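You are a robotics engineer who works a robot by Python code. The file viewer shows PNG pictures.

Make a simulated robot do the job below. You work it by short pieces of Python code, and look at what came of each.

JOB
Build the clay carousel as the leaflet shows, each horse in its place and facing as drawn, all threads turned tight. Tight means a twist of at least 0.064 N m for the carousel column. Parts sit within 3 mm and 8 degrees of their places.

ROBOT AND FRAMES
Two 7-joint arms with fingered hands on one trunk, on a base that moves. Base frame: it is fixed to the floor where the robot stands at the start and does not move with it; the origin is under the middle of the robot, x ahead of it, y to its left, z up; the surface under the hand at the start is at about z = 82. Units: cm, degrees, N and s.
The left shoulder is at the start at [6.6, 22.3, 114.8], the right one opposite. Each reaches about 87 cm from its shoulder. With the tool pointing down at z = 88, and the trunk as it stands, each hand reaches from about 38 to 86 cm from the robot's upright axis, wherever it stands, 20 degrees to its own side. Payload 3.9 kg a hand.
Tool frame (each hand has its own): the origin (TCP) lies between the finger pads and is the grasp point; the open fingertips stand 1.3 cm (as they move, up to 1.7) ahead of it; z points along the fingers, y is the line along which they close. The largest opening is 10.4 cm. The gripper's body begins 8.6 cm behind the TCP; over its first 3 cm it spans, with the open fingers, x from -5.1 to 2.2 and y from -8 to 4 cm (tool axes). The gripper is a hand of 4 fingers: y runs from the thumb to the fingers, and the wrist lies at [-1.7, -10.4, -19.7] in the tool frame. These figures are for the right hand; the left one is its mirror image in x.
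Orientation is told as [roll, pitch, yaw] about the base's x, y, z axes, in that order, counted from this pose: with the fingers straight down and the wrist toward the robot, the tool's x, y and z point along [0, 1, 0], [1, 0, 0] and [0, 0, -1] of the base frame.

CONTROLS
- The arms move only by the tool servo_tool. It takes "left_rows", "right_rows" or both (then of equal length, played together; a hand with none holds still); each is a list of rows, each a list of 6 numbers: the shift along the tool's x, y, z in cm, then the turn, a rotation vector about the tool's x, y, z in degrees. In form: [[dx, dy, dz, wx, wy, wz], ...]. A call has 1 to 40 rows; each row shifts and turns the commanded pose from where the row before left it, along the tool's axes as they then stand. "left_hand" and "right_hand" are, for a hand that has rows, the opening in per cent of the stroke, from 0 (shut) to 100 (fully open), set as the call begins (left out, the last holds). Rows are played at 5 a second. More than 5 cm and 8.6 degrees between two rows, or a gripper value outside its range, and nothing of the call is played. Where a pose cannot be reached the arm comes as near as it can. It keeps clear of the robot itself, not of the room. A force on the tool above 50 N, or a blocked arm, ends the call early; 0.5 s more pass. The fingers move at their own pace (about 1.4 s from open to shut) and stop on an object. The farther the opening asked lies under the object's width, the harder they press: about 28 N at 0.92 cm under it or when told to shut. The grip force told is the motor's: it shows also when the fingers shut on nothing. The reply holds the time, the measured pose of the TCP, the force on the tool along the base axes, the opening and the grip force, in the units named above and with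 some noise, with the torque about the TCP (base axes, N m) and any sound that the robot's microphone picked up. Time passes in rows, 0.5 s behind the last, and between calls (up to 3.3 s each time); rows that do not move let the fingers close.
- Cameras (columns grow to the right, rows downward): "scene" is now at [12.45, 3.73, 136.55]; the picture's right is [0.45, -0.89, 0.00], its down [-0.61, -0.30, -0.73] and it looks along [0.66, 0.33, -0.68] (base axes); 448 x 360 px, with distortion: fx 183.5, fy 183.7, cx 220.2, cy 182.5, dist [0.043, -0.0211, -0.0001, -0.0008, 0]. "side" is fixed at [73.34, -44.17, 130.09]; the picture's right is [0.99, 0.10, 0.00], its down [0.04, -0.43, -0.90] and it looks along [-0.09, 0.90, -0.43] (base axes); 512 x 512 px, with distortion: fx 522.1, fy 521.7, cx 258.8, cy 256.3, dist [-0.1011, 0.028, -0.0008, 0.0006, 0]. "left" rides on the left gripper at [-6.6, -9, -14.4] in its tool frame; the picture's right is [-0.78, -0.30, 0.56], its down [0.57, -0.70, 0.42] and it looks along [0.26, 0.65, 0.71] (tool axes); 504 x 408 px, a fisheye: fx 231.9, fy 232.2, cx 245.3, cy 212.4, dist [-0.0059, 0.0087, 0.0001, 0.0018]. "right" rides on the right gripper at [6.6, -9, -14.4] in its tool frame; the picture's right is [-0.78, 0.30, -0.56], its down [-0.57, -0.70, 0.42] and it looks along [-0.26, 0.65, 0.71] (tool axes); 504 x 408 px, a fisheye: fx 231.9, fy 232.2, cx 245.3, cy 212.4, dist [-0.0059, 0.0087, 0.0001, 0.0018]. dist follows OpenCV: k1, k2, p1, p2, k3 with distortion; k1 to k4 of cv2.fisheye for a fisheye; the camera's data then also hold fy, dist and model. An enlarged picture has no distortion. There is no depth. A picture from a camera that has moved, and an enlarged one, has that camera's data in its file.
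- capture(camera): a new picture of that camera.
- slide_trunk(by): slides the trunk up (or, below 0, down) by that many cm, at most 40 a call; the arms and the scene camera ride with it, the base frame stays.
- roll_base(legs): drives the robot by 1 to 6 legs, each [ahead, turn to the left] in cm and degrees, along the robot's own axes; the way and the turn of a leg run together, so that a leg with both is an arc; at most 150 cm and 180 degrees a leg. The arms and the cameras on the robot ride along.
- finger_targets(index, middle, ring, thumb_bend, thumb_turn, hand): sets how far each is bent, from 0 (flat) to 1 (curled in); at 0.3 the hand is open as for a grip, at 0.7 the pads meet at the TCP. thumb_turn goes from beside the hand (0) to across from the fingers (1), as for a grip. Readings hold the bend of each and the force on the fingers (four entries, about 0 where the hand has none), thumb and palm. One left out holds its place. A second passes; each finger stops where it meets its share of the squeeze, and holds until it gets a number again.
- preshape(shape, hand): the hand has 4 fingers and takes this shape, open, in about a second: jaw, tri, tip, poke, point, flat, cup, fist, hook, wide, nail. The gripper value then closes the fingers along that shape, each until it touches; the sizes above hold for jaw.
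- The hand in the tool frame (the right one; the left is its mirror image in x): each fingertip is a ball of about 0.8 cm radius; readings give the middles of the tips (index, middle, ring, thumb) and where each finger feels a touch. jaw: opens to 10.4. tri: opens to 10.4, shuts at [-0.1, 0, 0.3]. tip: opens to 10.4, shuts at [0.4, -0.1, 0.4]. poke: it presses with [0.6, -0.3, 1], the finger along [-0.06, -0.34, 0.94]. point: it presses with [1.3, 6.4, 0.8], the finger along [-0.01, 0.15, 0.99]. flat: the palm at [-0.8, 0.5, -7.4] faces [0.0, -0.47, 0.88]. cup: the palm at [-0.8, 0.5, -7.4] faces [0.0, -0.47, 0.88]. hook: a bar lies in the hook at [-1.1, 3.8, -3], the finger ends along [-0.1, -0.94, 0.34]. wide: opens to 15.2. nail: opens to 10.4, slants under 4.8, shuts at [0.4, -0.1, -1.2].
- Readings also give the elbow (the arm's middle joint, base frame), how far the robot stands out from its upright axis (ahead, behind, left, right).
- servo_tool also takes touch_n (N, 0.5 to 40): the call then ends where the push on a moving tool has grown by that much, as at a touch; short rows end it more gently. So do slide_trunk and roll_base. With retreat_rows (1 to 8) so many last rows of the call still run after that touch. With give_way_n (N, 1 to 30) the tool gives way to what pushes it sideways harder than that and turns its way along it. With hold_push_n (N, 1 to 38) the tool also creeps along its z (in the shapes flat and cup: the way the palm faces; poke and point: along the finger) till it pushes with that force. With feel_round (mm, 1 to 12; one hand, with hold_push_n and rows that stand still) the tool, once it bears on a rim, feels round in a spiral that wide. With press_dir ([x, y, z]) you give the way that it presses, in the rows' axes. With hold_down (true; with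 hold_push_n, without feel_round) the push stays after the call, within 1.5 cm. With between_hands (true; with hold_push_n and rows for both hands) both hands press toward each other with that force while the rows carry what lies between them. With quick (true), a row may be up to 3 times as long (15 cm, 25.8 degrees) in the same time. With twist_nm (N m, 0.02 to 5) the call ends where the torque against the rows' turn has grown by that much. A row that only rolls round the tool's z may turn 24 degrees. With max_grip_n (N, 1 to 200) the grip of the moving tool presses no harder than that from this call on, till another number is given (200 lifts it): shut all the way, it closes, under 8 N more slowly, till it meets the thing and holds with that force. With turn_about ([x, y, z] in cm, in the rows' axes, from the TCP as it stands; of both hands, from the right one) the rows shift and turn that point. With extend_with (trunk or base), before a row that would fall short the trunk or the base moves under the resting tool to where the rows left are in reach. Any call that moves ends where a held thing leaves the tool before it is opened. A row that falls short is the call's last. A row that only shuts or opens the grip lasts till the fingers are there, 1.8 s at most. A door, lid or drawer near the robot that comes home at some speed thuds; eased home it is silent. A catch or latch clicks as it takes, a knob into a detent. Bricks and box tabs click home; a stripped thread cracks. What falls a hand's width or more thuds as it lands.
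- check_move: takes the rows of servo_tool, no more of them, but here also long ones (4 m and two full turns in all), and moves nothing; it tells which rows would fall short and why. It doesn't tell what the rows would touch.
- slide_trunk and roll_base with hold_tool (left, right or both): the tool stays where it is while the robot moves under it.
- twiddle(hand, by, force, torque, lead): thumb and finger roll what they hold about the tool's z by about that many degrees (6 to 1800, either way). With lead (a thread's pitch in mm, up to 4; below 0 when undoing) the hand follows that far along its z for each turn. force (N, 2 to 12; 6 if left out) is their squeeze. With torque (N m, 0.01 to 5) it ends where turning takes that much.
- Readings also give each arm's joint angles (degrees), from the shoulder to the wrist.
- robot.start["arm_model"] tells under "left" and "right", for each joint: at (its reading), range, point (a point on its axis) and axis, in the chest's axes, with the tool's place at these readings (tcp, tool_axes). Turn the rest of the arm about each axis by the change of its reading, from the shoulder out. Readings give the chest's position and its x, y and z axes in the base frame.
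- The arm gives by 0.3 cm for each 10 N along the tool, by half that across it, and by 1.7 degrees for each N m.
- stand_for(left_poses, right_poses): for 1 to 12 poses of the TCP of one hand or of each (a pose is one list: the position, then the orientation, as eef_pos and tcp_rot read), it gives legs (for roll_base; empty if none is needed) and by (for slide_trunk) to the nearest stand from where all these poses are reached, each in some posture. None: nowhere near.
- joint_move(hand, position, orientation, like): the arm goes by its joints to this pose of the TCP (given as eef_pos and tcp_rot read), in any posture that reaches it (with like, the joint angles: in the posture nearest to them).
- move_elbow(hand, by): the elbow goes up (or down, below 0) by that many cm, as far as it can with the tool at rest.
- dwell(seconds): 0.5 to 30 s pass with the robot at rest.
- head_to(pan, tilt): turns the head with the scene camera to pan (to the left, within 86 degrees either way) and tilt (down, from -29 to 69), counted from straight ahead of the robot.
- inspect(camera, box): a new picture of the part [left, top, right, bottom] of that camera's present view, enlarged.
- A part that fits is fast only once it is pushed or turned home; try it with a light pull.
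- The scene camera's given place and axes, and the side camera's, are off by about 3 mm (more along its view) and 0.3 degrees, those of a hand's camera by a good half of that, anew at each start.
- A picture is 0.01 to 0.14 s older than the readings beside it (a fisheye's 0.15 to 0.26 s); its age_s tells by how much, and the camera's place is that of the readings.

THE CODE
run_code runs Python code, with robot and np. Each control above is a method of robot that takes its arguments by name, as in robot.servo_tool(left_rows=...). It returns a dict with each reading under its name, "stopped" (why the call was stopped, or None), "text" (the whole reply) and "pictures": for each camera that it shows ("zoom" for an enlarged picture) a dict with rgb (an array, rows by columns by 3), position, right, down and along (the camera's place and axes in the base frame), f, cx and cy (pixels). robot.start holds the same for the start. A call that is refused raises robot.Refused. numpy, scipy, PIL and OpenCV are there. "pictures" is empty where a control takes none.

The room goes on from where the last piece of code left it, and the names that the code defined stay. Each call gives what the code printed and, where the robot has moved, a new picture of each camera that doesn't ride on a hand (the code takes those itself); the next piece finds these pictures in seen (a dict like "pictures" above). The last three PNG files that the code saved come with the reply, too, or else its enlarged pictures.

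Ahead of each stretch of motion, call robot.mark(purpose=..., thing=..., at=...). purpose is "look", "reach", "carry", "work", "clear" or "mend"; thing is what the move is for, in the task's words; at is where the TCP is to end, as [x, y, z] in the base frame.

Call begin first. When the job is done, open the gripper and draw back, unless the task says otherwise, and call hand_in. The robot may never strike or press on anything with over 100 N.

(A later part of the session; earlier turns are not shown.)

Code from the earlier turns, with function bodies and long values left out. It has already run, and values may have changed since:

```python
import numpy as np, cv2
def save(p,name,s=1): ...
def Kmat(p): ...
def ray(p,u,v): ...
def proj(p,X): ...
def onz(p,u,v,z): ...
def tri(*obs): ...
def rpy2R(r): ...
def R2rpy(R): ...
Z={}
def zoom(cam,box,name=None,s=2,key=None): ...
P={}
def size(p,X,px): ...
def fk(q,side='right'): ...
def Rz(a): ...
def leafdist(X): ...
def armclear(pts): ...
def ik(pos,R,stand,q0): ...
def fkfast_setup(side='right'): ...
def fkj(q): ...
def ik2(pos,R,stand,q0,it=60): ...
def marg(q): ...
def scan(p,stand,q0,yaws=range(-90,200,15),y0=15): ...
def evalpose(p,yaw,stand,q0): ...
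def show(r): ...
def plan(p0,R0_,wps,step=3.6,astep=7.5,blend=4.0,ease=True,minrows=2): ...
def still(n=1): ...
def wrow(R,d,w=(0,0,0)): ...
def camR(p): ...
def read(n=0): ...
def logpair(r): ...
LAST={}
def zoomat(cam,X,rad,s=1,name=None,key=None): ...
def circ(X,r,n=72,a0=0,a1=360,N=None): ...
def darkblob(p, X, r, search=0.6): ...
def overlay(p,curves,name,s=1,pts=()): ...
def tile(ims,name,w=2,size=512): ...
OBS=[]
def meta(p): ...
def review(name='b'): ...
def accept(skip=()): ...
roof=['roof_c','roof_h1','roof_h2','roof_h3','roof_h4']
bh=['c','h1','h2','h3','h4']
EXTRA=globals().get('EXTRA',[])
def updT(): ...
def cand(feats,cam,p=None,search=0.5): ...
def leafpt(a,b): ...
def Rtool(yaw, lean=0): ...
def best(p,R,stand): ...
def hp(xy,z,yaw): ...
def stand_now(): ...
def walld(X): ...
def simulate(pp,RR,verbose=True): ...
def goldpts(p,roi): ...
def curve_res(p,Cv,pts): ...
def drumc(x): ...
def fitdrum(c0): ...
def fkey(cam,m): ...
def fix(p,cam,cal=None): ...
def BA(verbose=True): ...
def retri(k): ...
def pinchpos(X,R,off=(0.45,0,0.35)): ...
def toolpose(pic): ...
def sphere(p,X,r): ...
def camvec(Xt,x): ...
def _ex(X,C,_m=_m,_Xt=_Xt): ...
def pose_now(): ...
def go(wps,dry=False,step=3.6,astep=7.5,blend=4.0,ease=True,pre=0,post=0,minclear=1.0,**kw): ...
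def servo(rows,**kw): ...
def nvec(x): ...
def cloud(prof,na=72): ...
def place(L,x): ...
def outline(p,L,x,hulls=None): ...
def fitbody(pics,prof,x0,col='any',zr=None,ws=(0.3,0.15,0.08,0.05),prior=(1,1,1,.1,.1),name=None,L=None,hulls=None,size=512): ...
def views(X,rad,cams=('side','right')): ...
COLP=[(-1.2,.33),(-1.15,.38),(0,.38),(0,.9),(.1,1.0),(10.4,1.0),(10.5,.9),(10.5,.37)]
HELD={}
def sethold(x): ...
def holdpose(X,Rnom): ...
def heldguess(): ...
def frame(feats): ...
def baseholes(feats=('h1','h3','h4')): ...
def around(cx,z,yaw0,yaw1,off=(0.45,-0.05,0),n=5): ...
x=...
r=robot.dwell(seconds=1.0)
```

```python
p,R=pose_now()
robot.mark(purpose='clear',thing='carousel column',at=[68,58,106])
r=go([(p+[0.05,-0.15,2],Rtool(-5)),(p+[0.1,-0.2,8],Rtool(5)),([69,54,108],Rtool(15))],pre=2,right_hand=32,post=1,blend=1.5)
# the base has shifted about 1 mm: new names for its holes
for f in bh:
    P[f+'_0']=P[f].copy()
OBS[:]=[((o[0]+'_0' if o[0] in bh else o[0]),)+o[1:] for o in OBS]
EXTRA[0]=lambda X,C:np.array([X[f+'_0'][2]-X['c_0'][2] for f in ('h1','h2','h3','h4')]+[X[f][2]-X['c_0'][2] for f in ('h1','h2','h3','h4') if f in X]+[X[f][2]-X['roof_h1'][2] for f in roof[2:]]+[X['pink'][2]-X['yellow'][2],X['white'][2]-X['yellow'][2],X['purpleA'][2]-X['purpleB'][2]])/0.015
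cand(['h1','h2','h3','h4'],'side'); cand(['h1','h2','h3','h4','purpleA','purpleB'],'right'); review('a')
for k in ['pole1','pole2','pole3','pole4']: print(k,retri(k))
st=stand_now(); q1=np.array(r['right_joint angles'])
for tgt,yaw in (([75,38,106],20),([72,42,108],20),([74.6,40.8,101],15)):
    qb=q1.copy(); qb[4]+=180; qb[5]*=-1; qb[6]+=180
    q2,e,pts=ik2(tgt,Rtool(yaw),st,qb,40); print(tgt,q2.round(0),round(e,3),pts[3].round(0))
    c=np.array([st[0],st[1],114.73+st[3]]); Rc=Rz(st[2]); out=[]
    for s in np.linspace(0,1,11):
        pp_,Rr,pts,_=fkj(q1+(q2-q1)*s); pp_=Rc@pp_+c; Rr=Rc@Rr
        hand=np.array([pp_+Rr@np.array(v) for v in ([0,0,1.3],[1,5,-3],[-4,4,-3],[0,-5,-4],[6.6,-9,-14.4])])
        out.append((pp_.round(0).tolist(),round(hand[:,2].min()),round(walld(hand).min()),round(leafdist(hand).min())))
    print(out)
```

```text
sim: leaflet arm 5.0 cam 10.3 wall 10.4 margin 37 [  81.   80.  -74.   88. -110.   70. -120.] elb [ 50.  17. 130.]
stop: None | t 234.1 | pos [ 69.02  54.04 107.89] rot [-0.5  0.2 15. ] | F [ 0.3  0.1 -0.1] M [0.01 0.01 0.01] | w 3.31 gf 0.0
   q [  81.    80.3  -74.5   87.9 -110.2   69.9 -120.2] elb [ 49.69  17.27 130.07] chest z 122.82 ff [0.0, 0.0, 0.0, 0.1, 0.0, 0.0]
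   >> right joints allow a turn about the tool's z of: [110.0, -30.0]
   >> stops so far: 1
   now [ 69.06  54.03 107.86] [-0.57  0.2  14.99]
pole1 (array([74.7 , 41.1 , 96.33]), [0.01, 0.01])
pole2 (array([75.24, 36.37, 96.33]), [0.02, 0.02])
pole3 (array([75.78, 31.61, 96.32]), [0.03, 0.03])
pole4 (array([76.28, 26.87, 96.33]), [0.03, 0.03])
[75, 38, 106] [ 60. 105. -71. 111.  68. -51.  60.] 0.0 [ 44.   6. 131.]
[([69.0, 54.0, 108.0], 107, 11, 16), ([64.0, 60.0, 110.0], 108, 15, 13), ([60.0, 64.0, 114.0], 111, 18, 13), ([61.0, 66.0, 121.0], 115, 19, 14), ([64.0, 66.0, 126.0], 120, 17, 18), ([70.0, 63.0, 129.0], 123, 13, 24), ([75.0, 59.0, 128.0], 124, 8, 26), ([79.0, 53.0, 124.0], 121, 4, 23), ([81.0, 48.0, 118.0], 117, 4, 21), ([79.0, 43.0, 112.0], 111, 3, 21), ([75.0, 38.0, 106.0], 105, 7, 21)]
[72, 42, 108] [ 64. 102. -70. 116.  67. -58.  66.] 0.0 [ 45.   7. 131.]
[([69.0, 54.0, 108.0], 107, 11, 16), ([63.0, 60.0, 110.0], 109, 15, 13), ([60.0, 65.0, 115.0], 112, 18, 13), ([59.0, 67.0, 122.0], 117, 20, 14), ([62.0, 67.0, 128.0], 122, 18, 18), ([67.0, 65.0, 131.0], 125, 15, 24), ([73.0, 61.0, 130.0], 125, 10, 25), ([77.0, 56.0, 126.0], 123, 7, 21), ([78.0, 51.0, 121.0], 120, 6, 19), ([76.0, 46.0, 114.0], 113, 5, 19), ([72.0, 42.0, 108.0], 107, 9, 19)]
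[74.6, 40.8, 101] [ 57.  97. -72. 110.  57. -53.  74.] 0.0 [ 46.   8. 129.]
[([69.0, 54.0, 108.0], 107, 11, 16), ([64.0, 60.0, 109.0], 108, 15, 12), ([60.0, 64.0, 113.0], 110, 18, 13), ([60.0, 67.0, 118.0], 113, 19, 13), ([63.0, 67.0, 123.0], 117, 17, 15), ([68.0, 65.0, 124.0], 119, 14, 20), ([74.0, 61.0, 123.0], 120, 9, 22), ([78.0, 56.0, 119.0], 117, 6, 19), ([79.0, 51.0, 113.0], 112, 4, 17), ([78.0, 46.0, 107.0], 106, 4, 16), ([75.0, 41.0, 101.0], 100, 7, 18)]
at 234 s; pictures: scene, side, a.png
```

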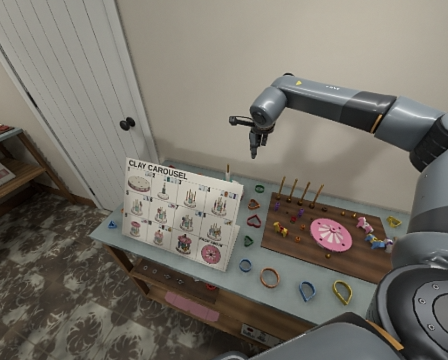

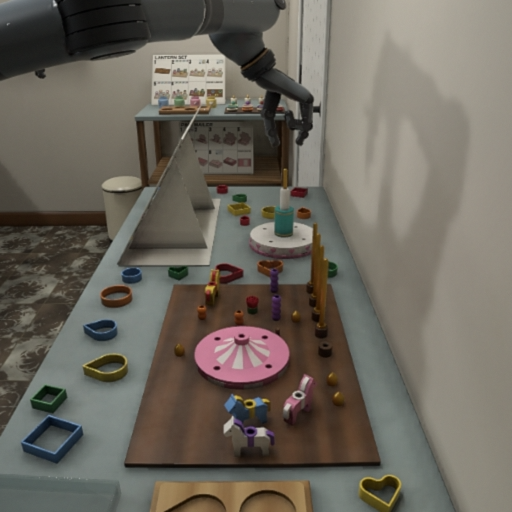

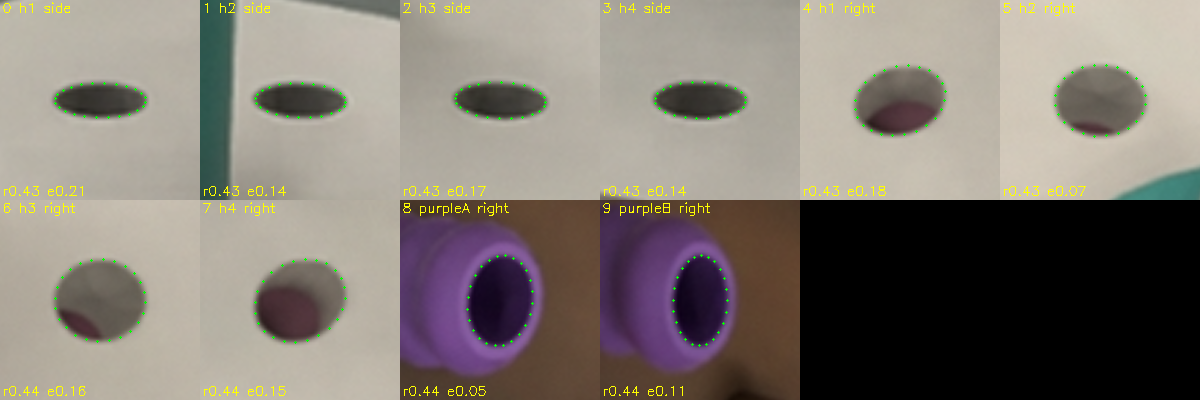

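```python
accept(); updT(); BA(False)
for f in bh[1:]: print(f,P[f],P[f]-P[f+'_0'])
P['c']=np.mean([P[f] for f in bh[1:]],0); print(P['c'],P['c']-P['c_0'])
def jpath(q1,q2):
    st=stand_now(); c=np.array([st[0],st[1],114.73+st[3]]); Rc=Rz(st[2]); T=[];Hs=[]
    for s in np.linspace(0,1,21):
        pp_,Rr,pts,_=fkj(q1+(q2-q1)*s); pp_=Rc@pp_+c; Rr=Rc@Rr; T.append(pp_)
        Hs+= [pp_+Rr@np.array(v) for v in ([0,0,1.3],[1,5,-3],[-4,4,-3],[0,-5,-4],[6.6,-9,-14.4])]
    T=np.array(T);Hs=np.array(Hs); u=T[-1]-T[0]; t=np.clip((T-T[0])@u/(u@u+1e-9),0,1)
    return round(np.linalg.norm(T-T[0]-t[:,None]*u,axis=1).max(),1),round(Hs[:,2].min(),1),round(walld(Hs).min(),1),round(leafdist(Hs).min(),1)
for s0,y0 in (([69,54,108],15),([68,44,106],35),([66,40,104],35),([66,32,104],25)):
    qa=q1.copy()
    for s in np.linspace(0,1,8): qa,e,pts=ik2(np.array([69,54,108])*(1-s)+s*np.array(s0),Rtool(15*(1-s)+s*y0),st,qa,10)
    for tgt,yaw in (([68,40,104],30),([68,34,103],40),([72,30,103],40),([66,30,103],45)):
        qb=qa.copy(); qb[4]+=180; qb[5]*=-1; qb[6]+=180
        q2,e,pts=ik2(tgt,Rtool(yaw),st,qb,40); print(s0,y0,qa.round(0),tgt,yaw,q2.round(0),jpath(qa,q2))
```

```text
rms 0.007 worst [('h4_0', 'scene', 0.026), ('h1_0', 'scene', 0.021), ('h3_0', 'scene', 0.018), ('pink', 'scene', 0.017)]
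h1 [63.7  66.35 84.52] [0.1  0.14 0.01]
h2 [70.77 68.32 84.52] [0.12 0.02 0.  ]
h3 [72.75 61.24 84.52] [ 0.01 -0.02 -0.  ]
h4 [65.68 59.28 84.52] [-0.02  0.12  0.  ]
[68.22 63.8  84.52] [0.05 0.06 0.  ]
[69, 54, 108] 15 [  85.   81.  -79.   88. -109.   68. -119.] [68, 40, 104] 30 [ 60. 110. -75. 125.  64. -45.  62.] (np.float64(20.5), np.float64(102.7), np.float64(9.7), np.float64(10.9))
[69, 54, 108] 15 [  85.   81.  -79.   88. -109.   68. -119.] [68, 34, 103] 40 [ 58. 120. -78. 125.  77. -32.  39.] (np.float64(17.7), np.float64(101.7), np.float64(9.2), np.float64(10.8))
[69, 54, 108] 15 [  85.   81.  -79.   88. -109.   68. -119.] [72, 30, 103] 40 [ 59. 120. -79. 117.  90. -30.  23.] (np.float64(18.1), np.float64(101.7), np.float64(4.3), np.float64(12.0))
[69, 54, 108] 15 [  85.   81.  -79.   88. -109.   68. -119.] [66, 30, 103] 45 [ 60. 128. -82. 129.  89. -27.  22.] (np.float64(17.6), np.float64(101.7), np.float64(9.2), np.float64(10.7))
[68, 44, 106] 35 [  72.  103.  -77.  100.  -93.   48. -150.] [68, 40, 104] 30 [ 58. 110. -73. 125.  64. -45.  62.] (np.float64(23.0), np.float64(102.7), np.float64(8.7), np.float64(12.3))
[68, 44, 106] 35 [  72.  103.  -77.  100.  -93.   48. -150.] [68, 34, 103] 40 [ 56. 120. -76. 125.  77. -31.  39.] (np.float64(20.2), np.float64(101.7), np.float64(8.3), np.float64(12.3))
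[68, 44, 106] 35 [  72.  103.  -77.  100.  -93.   48. -150.] [72, 30, 103] 40 [ 57. 120. -77. 117.  90. -30.  23.] (np.float64(21.4), np.float64(101.7), np.float64(3.9), np.float64(13.1))
[68, 44, 106] 35 [  72.  103.  -77.  100.  -93.   48. -150.] [66, 30, 103] 45 [ 58. 128. -80. 129.  89. -27.  22.] (np.float64(19.9), np.float64(101.7), np.float64(8.5), np.float64(12.4))
[66, 40, 104] 35 [  69.  111.  -79.  108.  -92.   42. -151.] [68, 40, 104] 30 [ 58. 110. -72. 125.  64. -45.  62.] (np.float64(24.2), np.float64(102.7), np.float64(9.1), np.float64(11.3))
[66, 40, 104] 35 [  69.  111.  -79.  108.  -92.   42. -151.] [68, 34, 103] 40 [ 56. 120. -76. 125.  77. -31.  39.] (np.float64(21.5), np.float64(101.7), np.float64(8.8), np.float64(11.7))
[66, 40, 104] 35 [  69.  111.  -79.  108.  -92.   42. -151.] [72, 30, 103] 40 [ 57. 120. -77. 117.  90. -30.  23.] (np.float64(22.8), np.float64(101.7), np.float64(4.5), np.float64(12.6))
[66, 40, 104] 35 [  69.  111.  -79.  108.  -92.   42. -151.] [66, 30, 103] 45 [ 58. 128. -80. 129.  89. -27.  22.] (np.float64(21.0), np.float64(101.7), np.float64(9.2), np.float64(11.7))
[66, 32, 104] 25 [  66.  123.  -82.  113.  -91.   39. -148.] [68, 40, 104] 30 [ 57. 110. -71. 125.  64. -45.  62.] (np.float64(21.5), np.float64(102.7), np.float64(9.0), np.float64(14.6))
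[66, 32, 104] 25 [  66.  123.  -82.  113.  -91.   39. -148.] [68, 34, 103] 40 [ 56. 120. -76. 125.  77. -31.  39.] (np.float64(22.6), np.float64(101.7), np.float64(8.9), np.float64(14.7))
[66, 32, 104] 25 [  66.  123.  -82.  113.  -91.   39. -148.] [72, 30, 103] 40 [ 57. 120. -78. 117.  90. -30.  23.] (np.float64(24.0), np.float64(101.7), np.float64(4.9), np.float64(16.1))
[66, 32, 104] 25 [  66.  123.  -82.  113.  -91.   39. -148.] [66, 30, 103] 45 [ 58. 128. -81. 129.  89. -27.  22.] (np.float64(22.4), np.float64(101.7), np.float64(9.5), np.float64(14.7))
at 234 s; pictures: none, as the robot has not moved
```

```python
robot.mark(purpose='reach',thing='pole',at=[68,34,103])
r=robot.joint_move(hand='right',position=[68,34,103],orientation=[0,0,40],like=[58,120,-78,125,77,-32,39]); show(r); LAST['r']=r
POLE=[(-1.2,.25),(-1.05,.38),(0,.38),(0,.62),(.25,.62),(.25,.38),(11.6,.38),(11.95,.2)]
X0=P['pole4'].copy(); X0[2]-=11.95
x=fitbody(views(X0+[0,0,6],7.5,('scene','right')),POLE[2:],np.r_[X0,0,0],'gold',name='a',size=700)
zoomat('side',X0+[0,0,.3],2.5,s=1.5,name='b'); zoomat('scene',X0+[0,0,6],6.5,s=2,name='c')
```

```text
stop: None | t 238.4 | pos [ 67.92  34.06 103.03] rot [ 0.3  0.  39.7] | F [-0.5 -0.4 -0.2] M [ 0.01  0.   -0.02] | w 3.31 gf 0.2
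   q [ 58.1 120.3 -78.3 125.5  76.5 -31.5  39.7] elb [ 38.17   1.99 134.76] chest z 122.77 ff [0.0, 0.0, 0.1, 0.0, 0.0, 0.0]
   >> stops so far: 1
   fit [76.58 26.85 84.34] tilt [-1.39  0.22] [] sd [0.3  0.06 0.3 ] [0.58 0.14] n [253, 40] grow [ 0.01 -0.04] med 0.006
at 238 s; pictures: scene, side, a.png, b.png, c.png
```

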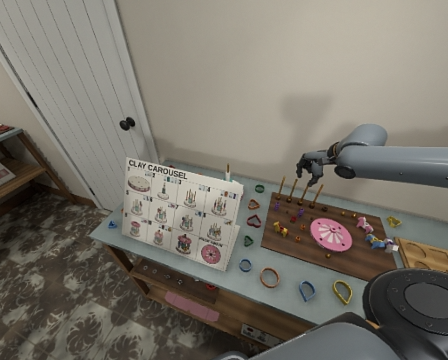

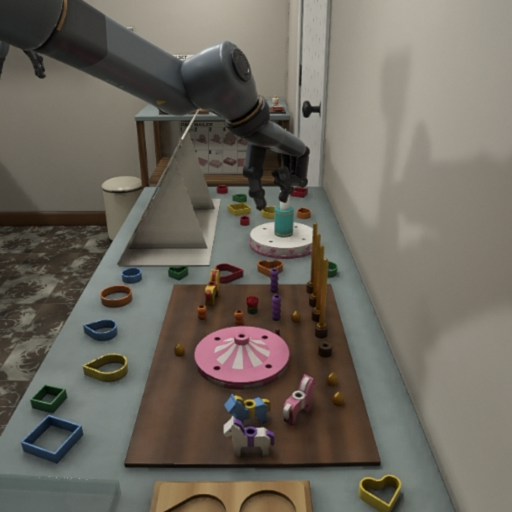

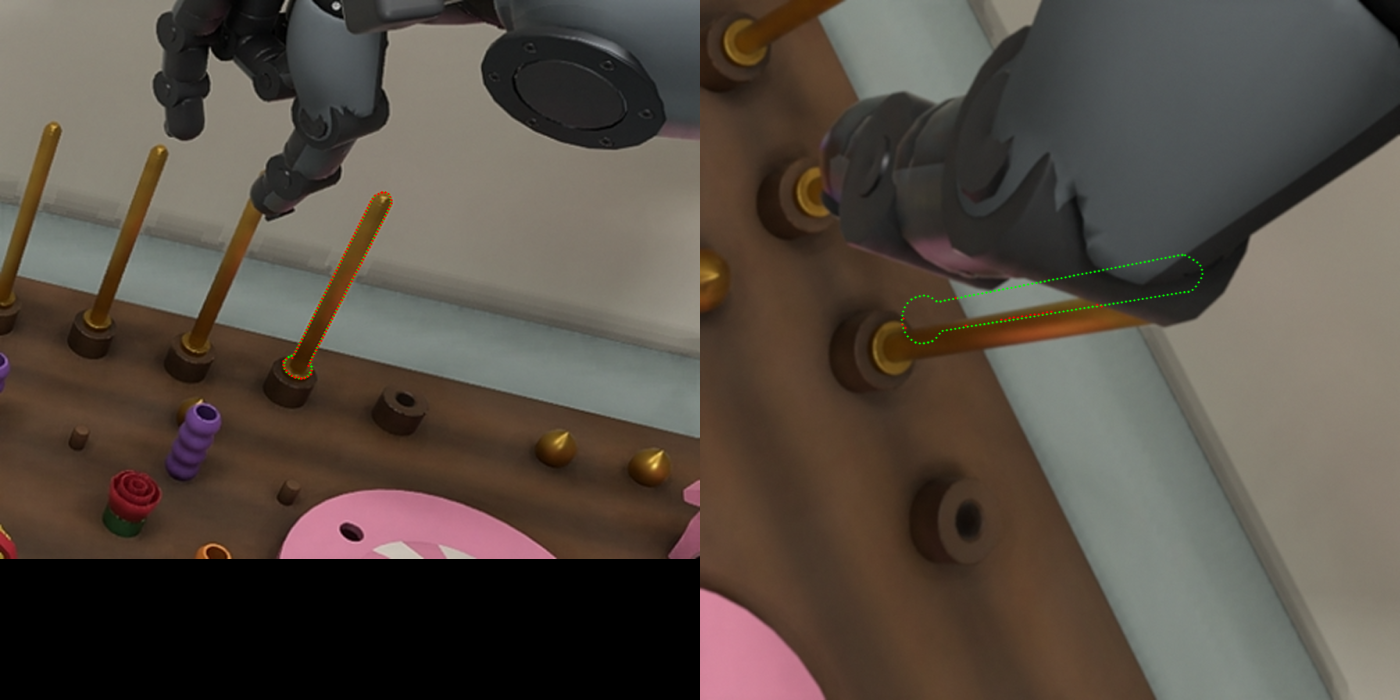

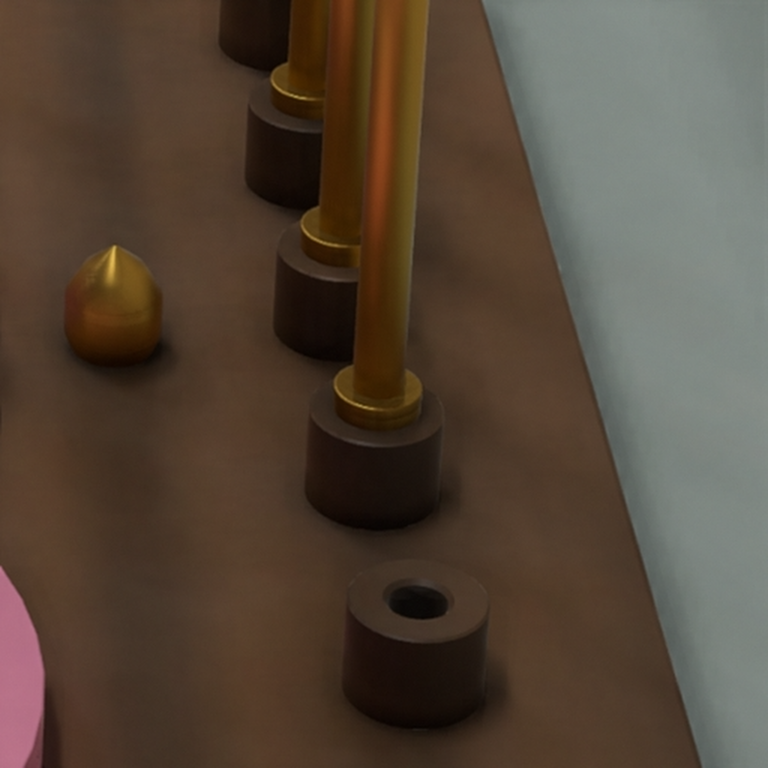

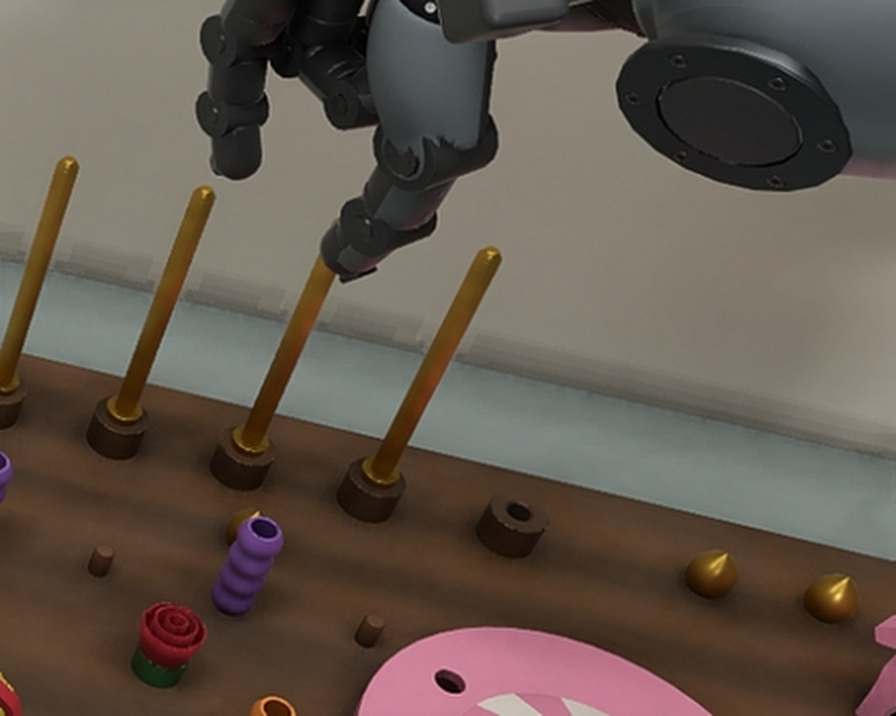

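```python
POLE=[(-1.2,.25),(-1.05,.38),(0,.38),(0,.6),(.3,.6),(.3,.38),(11.65,.38),(11.97,.2)]
PF={}
for k in ['pole4','pole3','pole2','pole1']:
    X0=P[k].copy(); X0[2]-=11.97
    v=[fix(Z['poles_side'],'side'),fix(Z['poles_scene'],'scene')]
    PF[k]=fitbody(v,POLE[2:],np.r_[X0,0,0],'gold',ws=(.15,.08,.05),zr=[(10.5,12.5),None],prior=(.3,.3,.3,.02,.02))
    print(k,'top',place(np.array([[0,0,11.97]]),PF[k])[0],P[k])
PINCH=np.array([0.37,-0.05,0.33])
def polepinch(k): return place(np.array([[0,0,10.6]]),PF[k])[0]
Rg=Rtool(15); tg=pinchpos(polepinch('pole4'),Rg,PINCH)
robot.mark(purpose='reach',thing='pole',at=list(map(float,tg)))
r=go([(tg+[0,0,4.5],Rg),(tg,Rg)],step=2.6,blend=1.5,right_hand=26,post=1)
frame(['roof_h2','roof_h3','purpleB','pink']); p,R=pose_now(); print('left',tg-p)
tile([v['rgb'] for v in views(tg,4,('side','right','scene'))],'a',w=3,size=450)
```

```text
fit [76.29 26.86 84.29] tilt [0.21 0.06] [] sd [0.05 0.02 0.03] [0.26 0.12] n [29, 268] grow [-0.    0.01] med 0.006
pole4 top [76.33 26.88 96.26] [76.28 26.87 96.33]
   fit [75.74 31.62 84.31] tilt [0.27 0.08] [] sd [0.05 0.02 0.03] [0.26 0.14] n [29, 266] grow [-0.01  0.01] med 0.005
pole3 top [75.79 31.63 96.28] [75.78 31.61 96.32]
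   fit [75.2  36.38 84.31] tilt [0.3  0.09] [] sd [0.05 0.03 0.03] [0.27 0.16] n [32, 264] grow [-0.01  0.  ] med 0.005
pole2 top [75.27 36.4  96.28] [75.24 36.37 96.33]
   fit [74.67 41.13 84.32] tilt [0.15 0.07] [] sd [0.05 0.03 0.03] [0.25 0.17] n [42, 263] grow [0.01 0.  ] med 0.004
pole1 top [74.7  41.14 96.29] [74.7  41.1  96.33]
   sim: leaflet arm 20.8 cam 18.5 wall 6.2 margin 18 [ 51. 110. -85. 108.  55. -29.  71.] elb [ 42.   4. 131.]
stop: None | t 240.7 | pos [76.66 26.67 95.25] rot [-0.2 -0.2 15.4] | F [-0.4 -0.2  0.4] M [-0.04  0.02  0.  ] | w 2.95 gf 0.0
   q [ 48.9 110.2 -83.5 107.7  55.4 -28.9  70.5] elb [ 41.95   3.79 131.33] chest z 122.77 ff [0.0, 0.1, 0.1, 0.1, 0.0, 0.0]
   >> right joints allow a turn about the tool's z of: [160.0, -10.0]
   >> stops so far: 1
   now [76.66 26.64 95.31] [-0.19 -0.2  15.39]
   frame ['roof_h2', 'roof_h3', 'purpleB', 'pink'] [-0.01 -0.05 -0.02  0.03 -0.04 -0.01] res 0.5
left [-0.19 -0.14 -0.14]
at 241 s; pictures: scene, side, a.png
```

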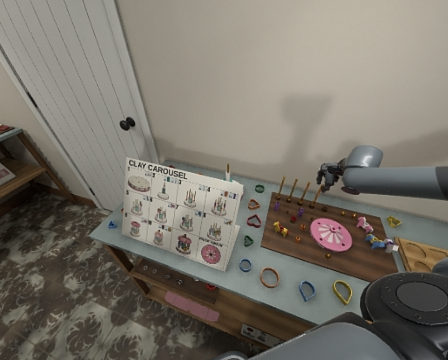

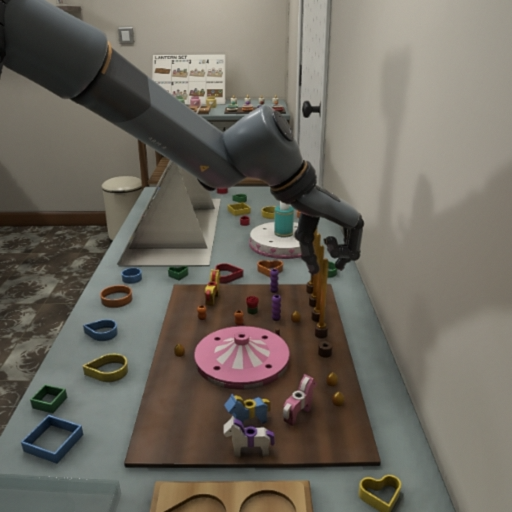

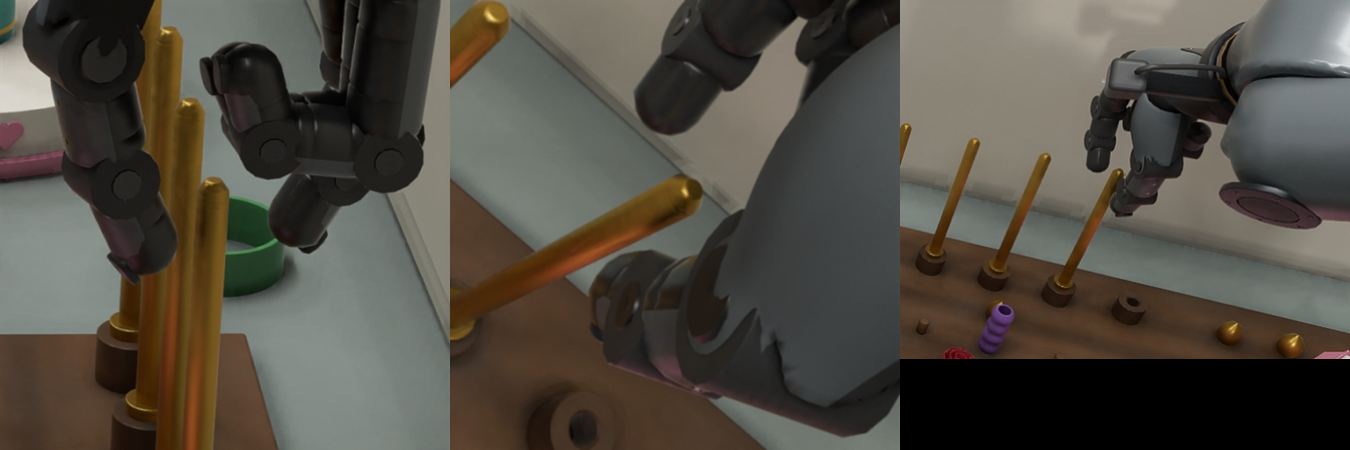

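```python
def closeat(tg,force=14,n=6):
    p,R=pose_now(); r=servo([wrow(R,tg-p)]+still(n),right_hand=0,max_grip_n=force); print('   tips',r['right_fingertips'],r['right_touch']); return r
r=closeat(tg)
assert r['right_touch'][0] and r['right_touch'][3]
p,R=pose_now()
robot.mark(purpose='carry',thing='pole',at=[70.9,68,97])
r=go([(p+[0,0,5],R)],step=1.5,post=1); print('   tips',r['right_fingertips'],r['right_touch'])
frame(['roof_h2','roof_h3','purpleB','pink']); p,R=pose_now()
x=fitbody(views(p+[0,0,-5.5],7.5,('side','scene','right')),POLE,np.r_[p+R@PINCH-[0,0,10.6],0,0],'gold',name='a',size=480,zr=[(-2,-0.2),None,None]); sethold(x)
```

```text
stop: None | t 242.6 | pos [76.56 26.46 95.08] rot [-0.2 -0.2 15.4] | F [0.4 0.9 0. ] M [ 0.01 -0.01 -0.01] | w 0.66 gf 13.7
   q [ 48.6 110.5 -83.6 108.1  54.7 -28.5  71.2] elb [ 41.85   3.83 131.43] chest z 122.77 ff [11.8, 0.0, 0.0, 0.0, 11.6, 0.0]
   >> right joints allow a turn about the tool's z of: [150.0, -10.0]
   >> stops so far: 1
   now [76.52 26.5  95.15] [-0.19 -0.25 15.36]
   tips [[0.75, 0.64, 0.34], [-1.12, -0.32, -4.81], [-3.02, -0.76, -5.65], [-0.26, -0.88, 0.15]] [[0.57, 0.24, 0.35], None, None, [0.04, -0.42, 0.12]]
   sim: leaflet arm 29.2 cam 23.9 wall 6.2 margin 32 [ 53. 115. -80. 111.  65. -34.  62.] elb [ 40.   3. 133.]
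stop: None | t 244.1 | pos [ 76.32  26.52 100.02] rot [-0.2 -0.2 15.4] | F [ 0.5  0.  -0.2] M [ 0.01 -0.01  0.01] | w 0.5 gf 14.3
   q [ 51.6 115.  -79.6 111.   65.  -33.4  62.3] elb [ 40.26   2.98 132.93] chest z 122.77 ff [13.5, 0.0, 0.0, 0.0, 13.5, 0.1]
   >> right joints allow a turn about the tool's z of: [150.0, -10.0]
   >> stops so far: 1
   now [ 76.3   26.49 100.03] [-0.16 -0.22 15.4 ]
   tips [[0.72, 0.65, 0.21], [-1.14, -0.19, -5.66], [-2.98, -0.49, -6.42], [-0.26, -0.88, 0.15]] [[0.5, 0.29, 0.28], None, None, [0.06, -0.39, 0.11]]
   frame ['roof_h2', 'roof_h3', 'purpleB', 'pink'] [-0.01 -0.    0.02  0.04 -0.01 -0.01] res 0.3
   fit [75.78 26.85 89.82] tilt [-0.78  0.53] [] sd [0.03 0.01 0.06] [0.26 0.11] n [3, 230, 209] grow [-0.   -0.   -0.01] med 0.009
   held at [ 0.52 -0.45 10.2 ] axis [0.01, -0.006, -1.0]
at 244 s; pictures: scene, side, a.png
```

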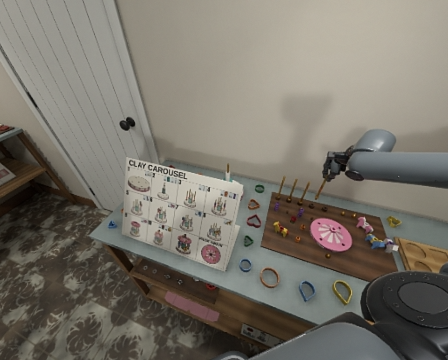

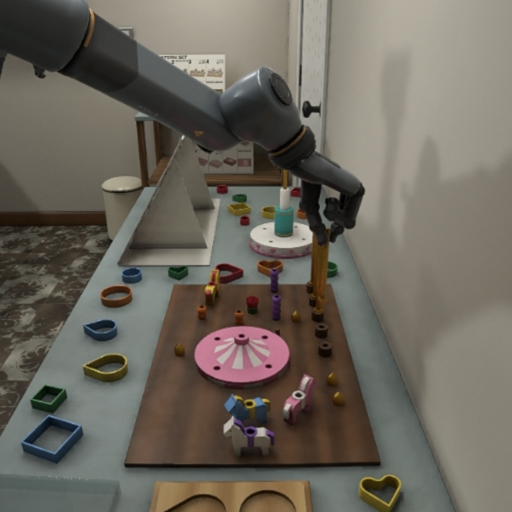

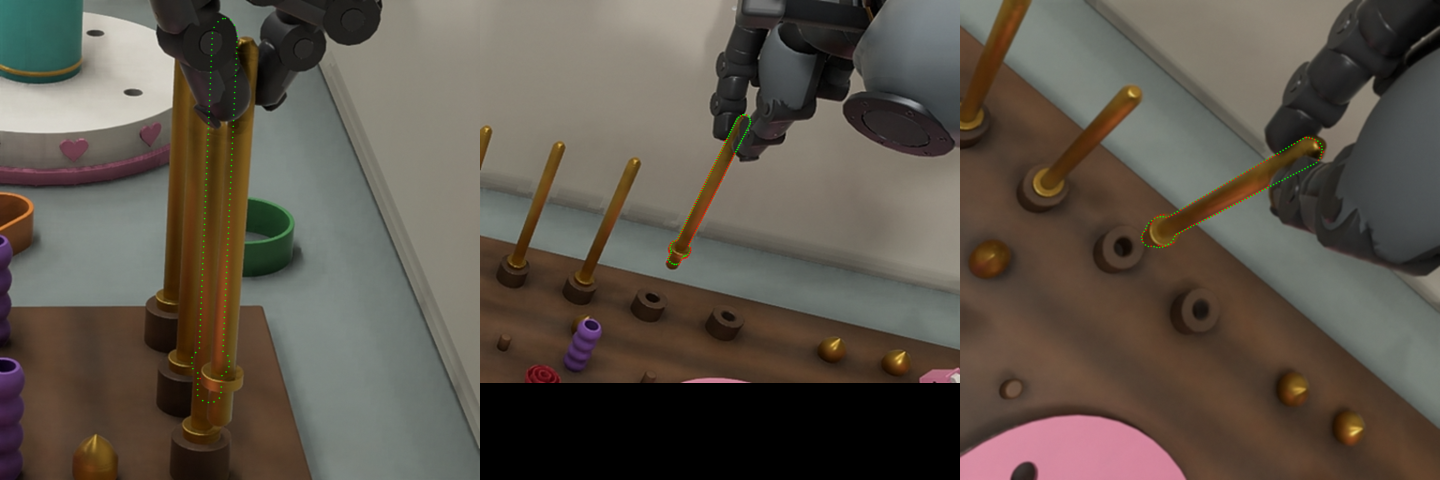

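```python
HELD['t']=np.array([0.28,-0.05,10.85]); HELD['n']=np.array([0,0,-1.])
def polehover(h,yaw,via):
    tp,Rt=holdpose(P[h]+[0,0,2.6],Rtool(yaw))
    robot.mark(purpose='carry',thing='pole',at=list(map(float,tp-[0,0,2.6])))
    r=go(via+[(tp+[0,0,4.5],Rt),(tp,Rt)],step=3.2,blend=2.5,post=2); print('   tips',r['right_fingertips'],r['right_touch'])
def polelook(h,feats):
    frame(feats)
    x=fitbody(views(P[h]+[0,0,6.5],7),POLE,heldguess(),'gold',ws=(.45,.3,.15,.08,.05),zr=(-2,9.5),name='a',size=700); sethold(x)
    tip=place(np.array([[0,0,-1.2]]),x)[0]; print('tip-hole',tip-P[h]); return x,tip
polehover('h2',30,[([72,27,103],18),([72,45,103],25),([73.3,61,103],30)])
x,tip=polelook('h2',['h1','h2','h3','h4'])
zoomat('side',x[:3]-[0,0,1],2.2,s=1.5,name='b',key='stub')
```

```text
sim: leaflet arm 8.7 cam 10.8 wall 5.5 margin 23 [ 71.  52. -75.  76.  54. -59.  65.] elb [ 50.  29. 121.]
stop: None | t 248.2 | pos [71.25 68.28 97.99] rot [-0.1  0.2 30.1] | F [ 0.2 -0.3 -0.2] M [-0.02  0.   -0.01] | w 0.5 gf 14.0
   q [ 70.2  51.5 -74.4  75.1  53.6 -58.8  63.8] elb [ 50.23  28.74 120.84] chest z 123.04 ff [14.0, 0.0, 0.0, 0.1, 13.8, 0.0]
   >> right joints allow a turn about the tool's z of: [60.0, -70.0]
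   >> stops so far: 1
   now [71.25 68.26 98.  ] [-0.12  0.15 30.08]
   tips [[0.72, 0.65, 0.21], [-1.14, -0.19, -5.66], [-2.98, -0.49, -6.42], [-0.03, -0.91, 0.22]] [[0.51, 0.35, 0.3], None, None, [0.2, -0.48, 0.18]]
   frame ['h1', 'h4'] [ 0.05  0.06 -0.   -0.04  0.03 -0.06] res 0.3
   fit [70.89 68.32 87.28] tilt [1.26 0.96] [] sd [0.01 0.01 0.04] [0.12 0.14] n [205, 200] grow [0.01 0.  ] med 0.008
   held at [ 0.34 -0.23 10.73] axis [0.0, 0.025, -1.0]
tip-hole [ 0.1  -0.03  1.56]
at 248 s; pictures: scene, side, a.png, b.png
```

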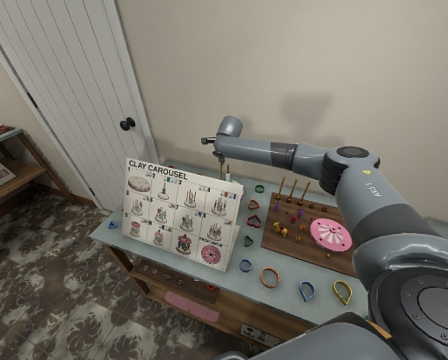

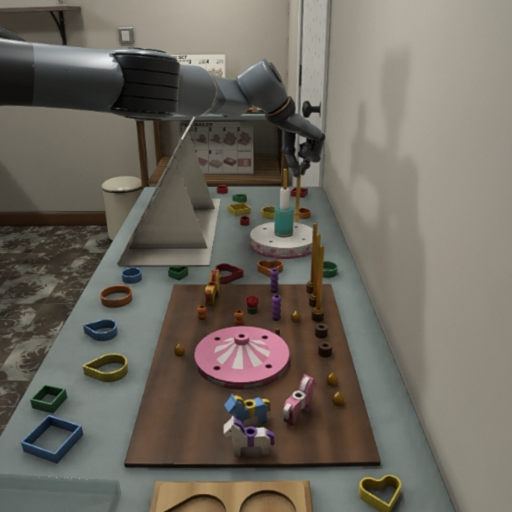

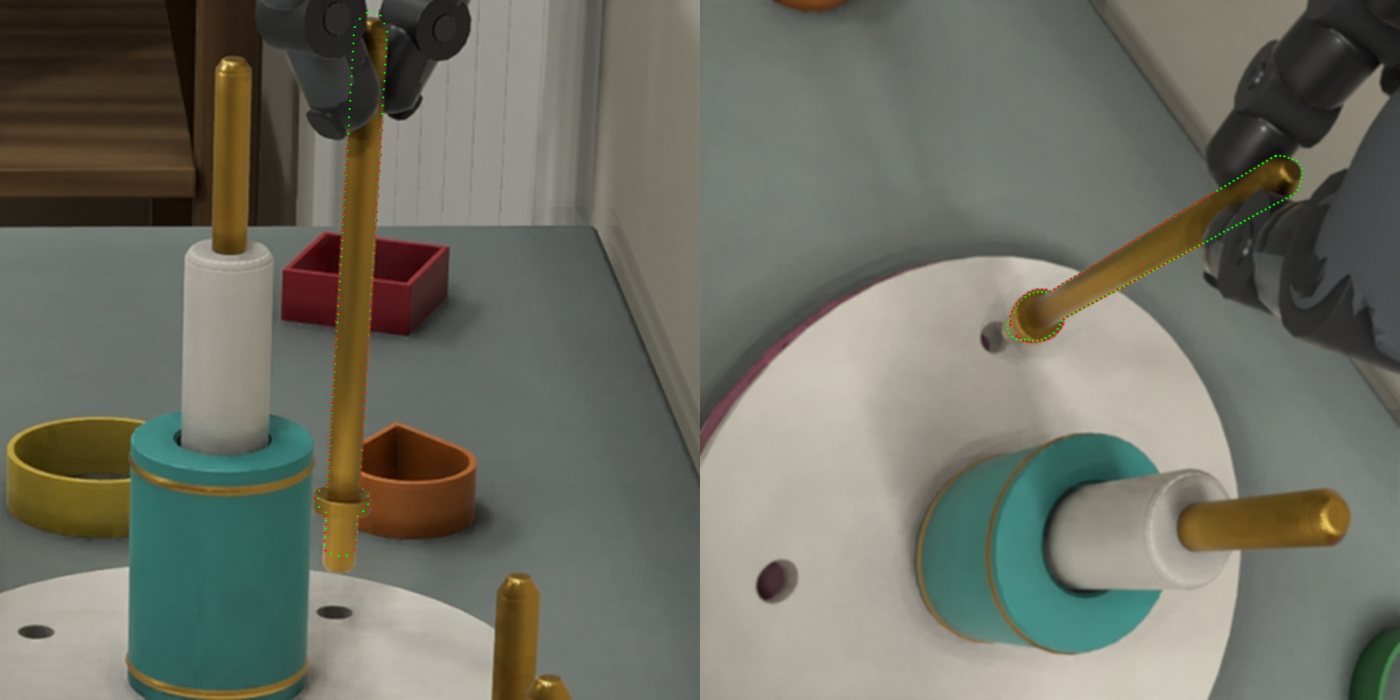

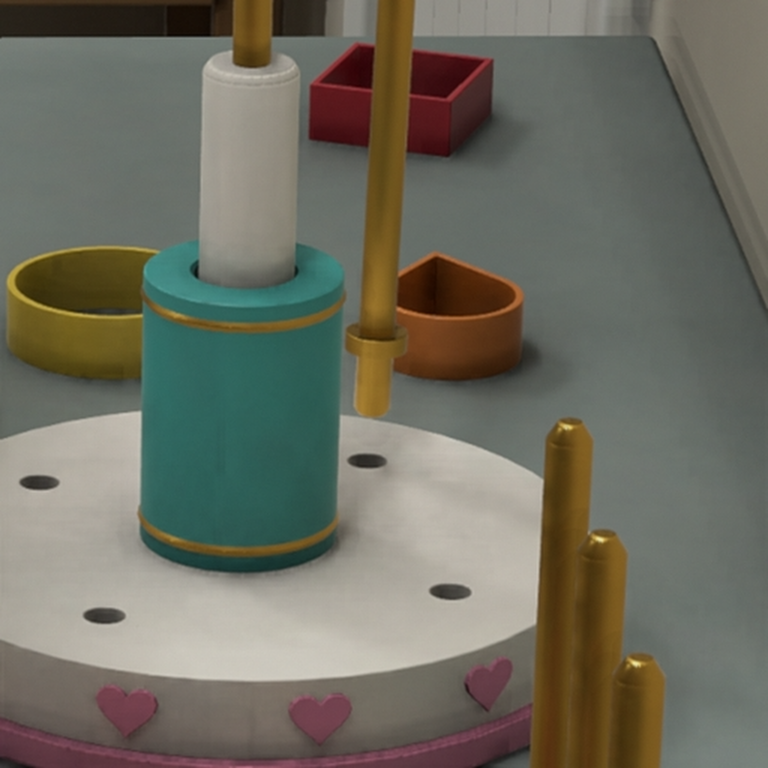

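```python
POLE=[(-1.5,.29),(-1.4,.38),(0,.38),(0,.65),(.3,.65),(.3,.38),(11.65,.38),(11.97,.2)]
def polelook(h,feats,ws=(.45,.3,.15,.08,.05),size=600):
    frame(feats)
    x=fitbody(views(P[h]+[0,0,6.0],7),POLE,heldguess(),'gold',ws=ws,zr=(-2,9.5),name='a',size=size); sethold(x)
    tip=place(np.array([[0,0,-1.5]]),x)[0]; print('tip-hole',tip-P[h]); return x,tip
x,tip=polelook('h2',['h1','h4'])
def align(X,step=1.0,post=1,**kw):
    p,R=pose_now(); tp,Rt=holdpose(X,R)
    rows,pp,RR=plan(p,R,[(tp,Rt)],step=step,astep=3); return servo(rows+still(post),**kw)
r=align(P['h2']+[0,0,1.5+0.25])
x,tip=polelook('h2',['h1','h4'],ws=(.2,.1,.05))
```

```text
frame ['h1', 'h4'] [ 0.05  0.06 -0.   -0.04  0.03 -0.06] res 0.3
   fit [70.89 68.31 87.21] tilt [1.26 1.01] [] sd [0.01 0.01 0.03] [0.11 0.11] n [224, 197] grow [ 0.01 -0.  ] med 0.007
   held at [ 0.33 -0.23 10.81] axis [0.001, 0.025, -1.0]
tip-hole [ 0.09 -0.04  1.18]
stop: None | t 249.3 | pos [70.77 67.87 97.08] rot [ 0.4 -1.2 30. ] | F [1.2 0.3 0.1] M [0.05 0.01 0.  ] | w 0.5 gf 14.2
   q [ 69.   52.8 -75.5  77.7  50.8 -57.1  67.2] elb [ 49.92  28.35 120.7 ] chest z 123.12 ff [13.9, 0.0, 0.1, 0.1, 13.9, 0.0]
   >> right joints allow a turn about the tool's z of: [70.0, -70.0]
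   >> stops so far: 1
   now [70.79 67.88 97.09] [ 0.36 -1.21 30.03]
   frame ['h1', 'h4'] [ 0.06 -0.    0.05  0.03  0.06 -0.01] res 0.3
   fit [70.69 68.23 86.34] tilt [ 0.19 -0.03] [] sd [0.01 0.01 0.04] [0.12 0.12] n [215, 204] grow [ 0.01 -0.  ] med 0.008
   held at [ 0.34 -0.21 10.76] axis [0.003, 0.024, -1.0]
tip-hole [-0.08 -0.09  0.32]
at 249 s; pictures: scene, side, a.png
```

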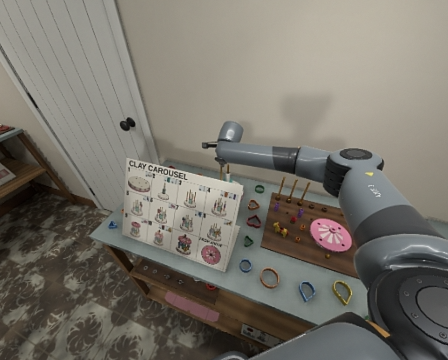

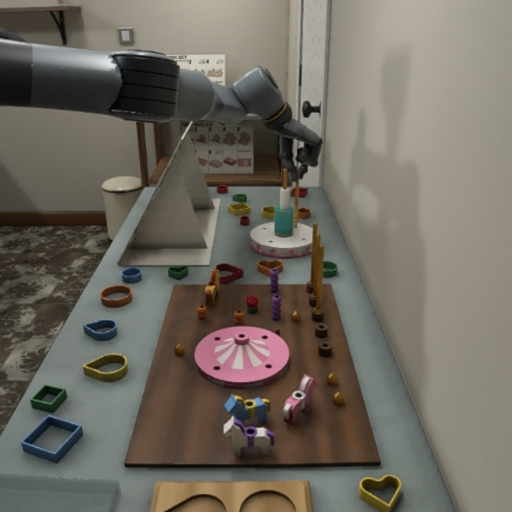

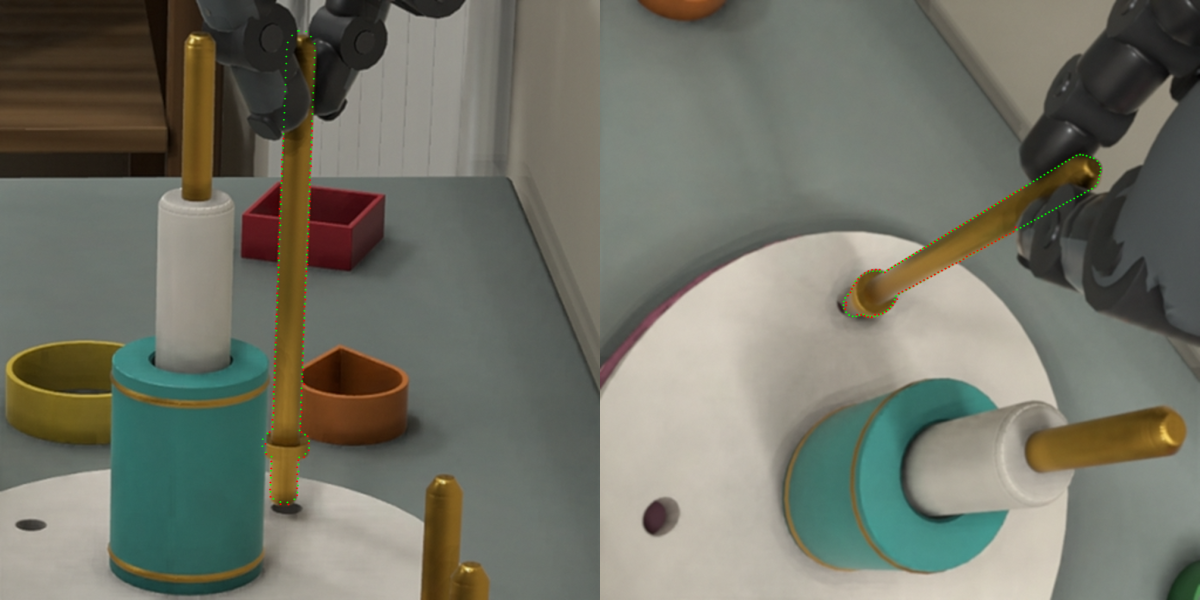

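```python
p,R=pose_now(); d=P['h2']-tip
robot.mark(purpose='work',thing='pole',at=list(map(float,p+[d[0],d[1],-1.82])))
r=servo([wrow(R,[d[0],d[1],-0.1])]+[wrow(R,[0,0,-0.2])]*11,touch_n=7); print(r['right_touch'])
x,tip=polelook('h2',['h1','h4'],ws=(.3,.2,.1,.05)); print('collar above base',x[2]-P['h2'][2])
```

```text
stop: stopped in row 6 (right hand): the force on the tool changed by as much as was asked; the commanded pose now lies on the row's line, as far along as the tool got | t 251.1 | pos [70.76 68.1  96.85] rot [ 0.5 -1.7 30.1] | F [ 1.1 -0.4  2.3] M [ 0.    0.04 -0.02] | w 0.55 gf 13.8
   q [ 68.5  52.5 -75.4  77.6  49.9 -56.7  67.7] elb [ 49.99  28.08 120.32] chest z 123.11 ff [14.2, 0.0, 0.1, 0.1, 14.1, 0.0]
   >> right joints allow a turn about the tool's z of: [70.0, -70.0]
   >> stops so far: 1
   >> stopped in row 6 (right hand): the force on the tool changed by as much as was asked; the commanded pose now lies on the row's line, as far along as the tool got
   now [70.71 67.99 96.79] [ 0.47 -1.64 30.08]
[[0.67, 0.25, 0.26], None, None, [0.3, -0.41, 0.2]]
   frame ['h1', 'h4'] [ 0.08 -0.15  0.08  0.14  0.08 -0.01] res 0.3
   fit [70.51 68.24 86.05] tilt [0.91 0.9 ] [] sd [0.01 0.01 0.04] [0.13 0.12] n [214, 210] grow [0.01 0.  ] med 0.009
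   held at [ 0.28 -0.49 10.76] axis [0.013, 0.052, -0.999]
tip-hole [-0.28 -0.1   0.03]
collar above base 1.532070663532906
at 251 s; pictures: scene, side, a.png
```

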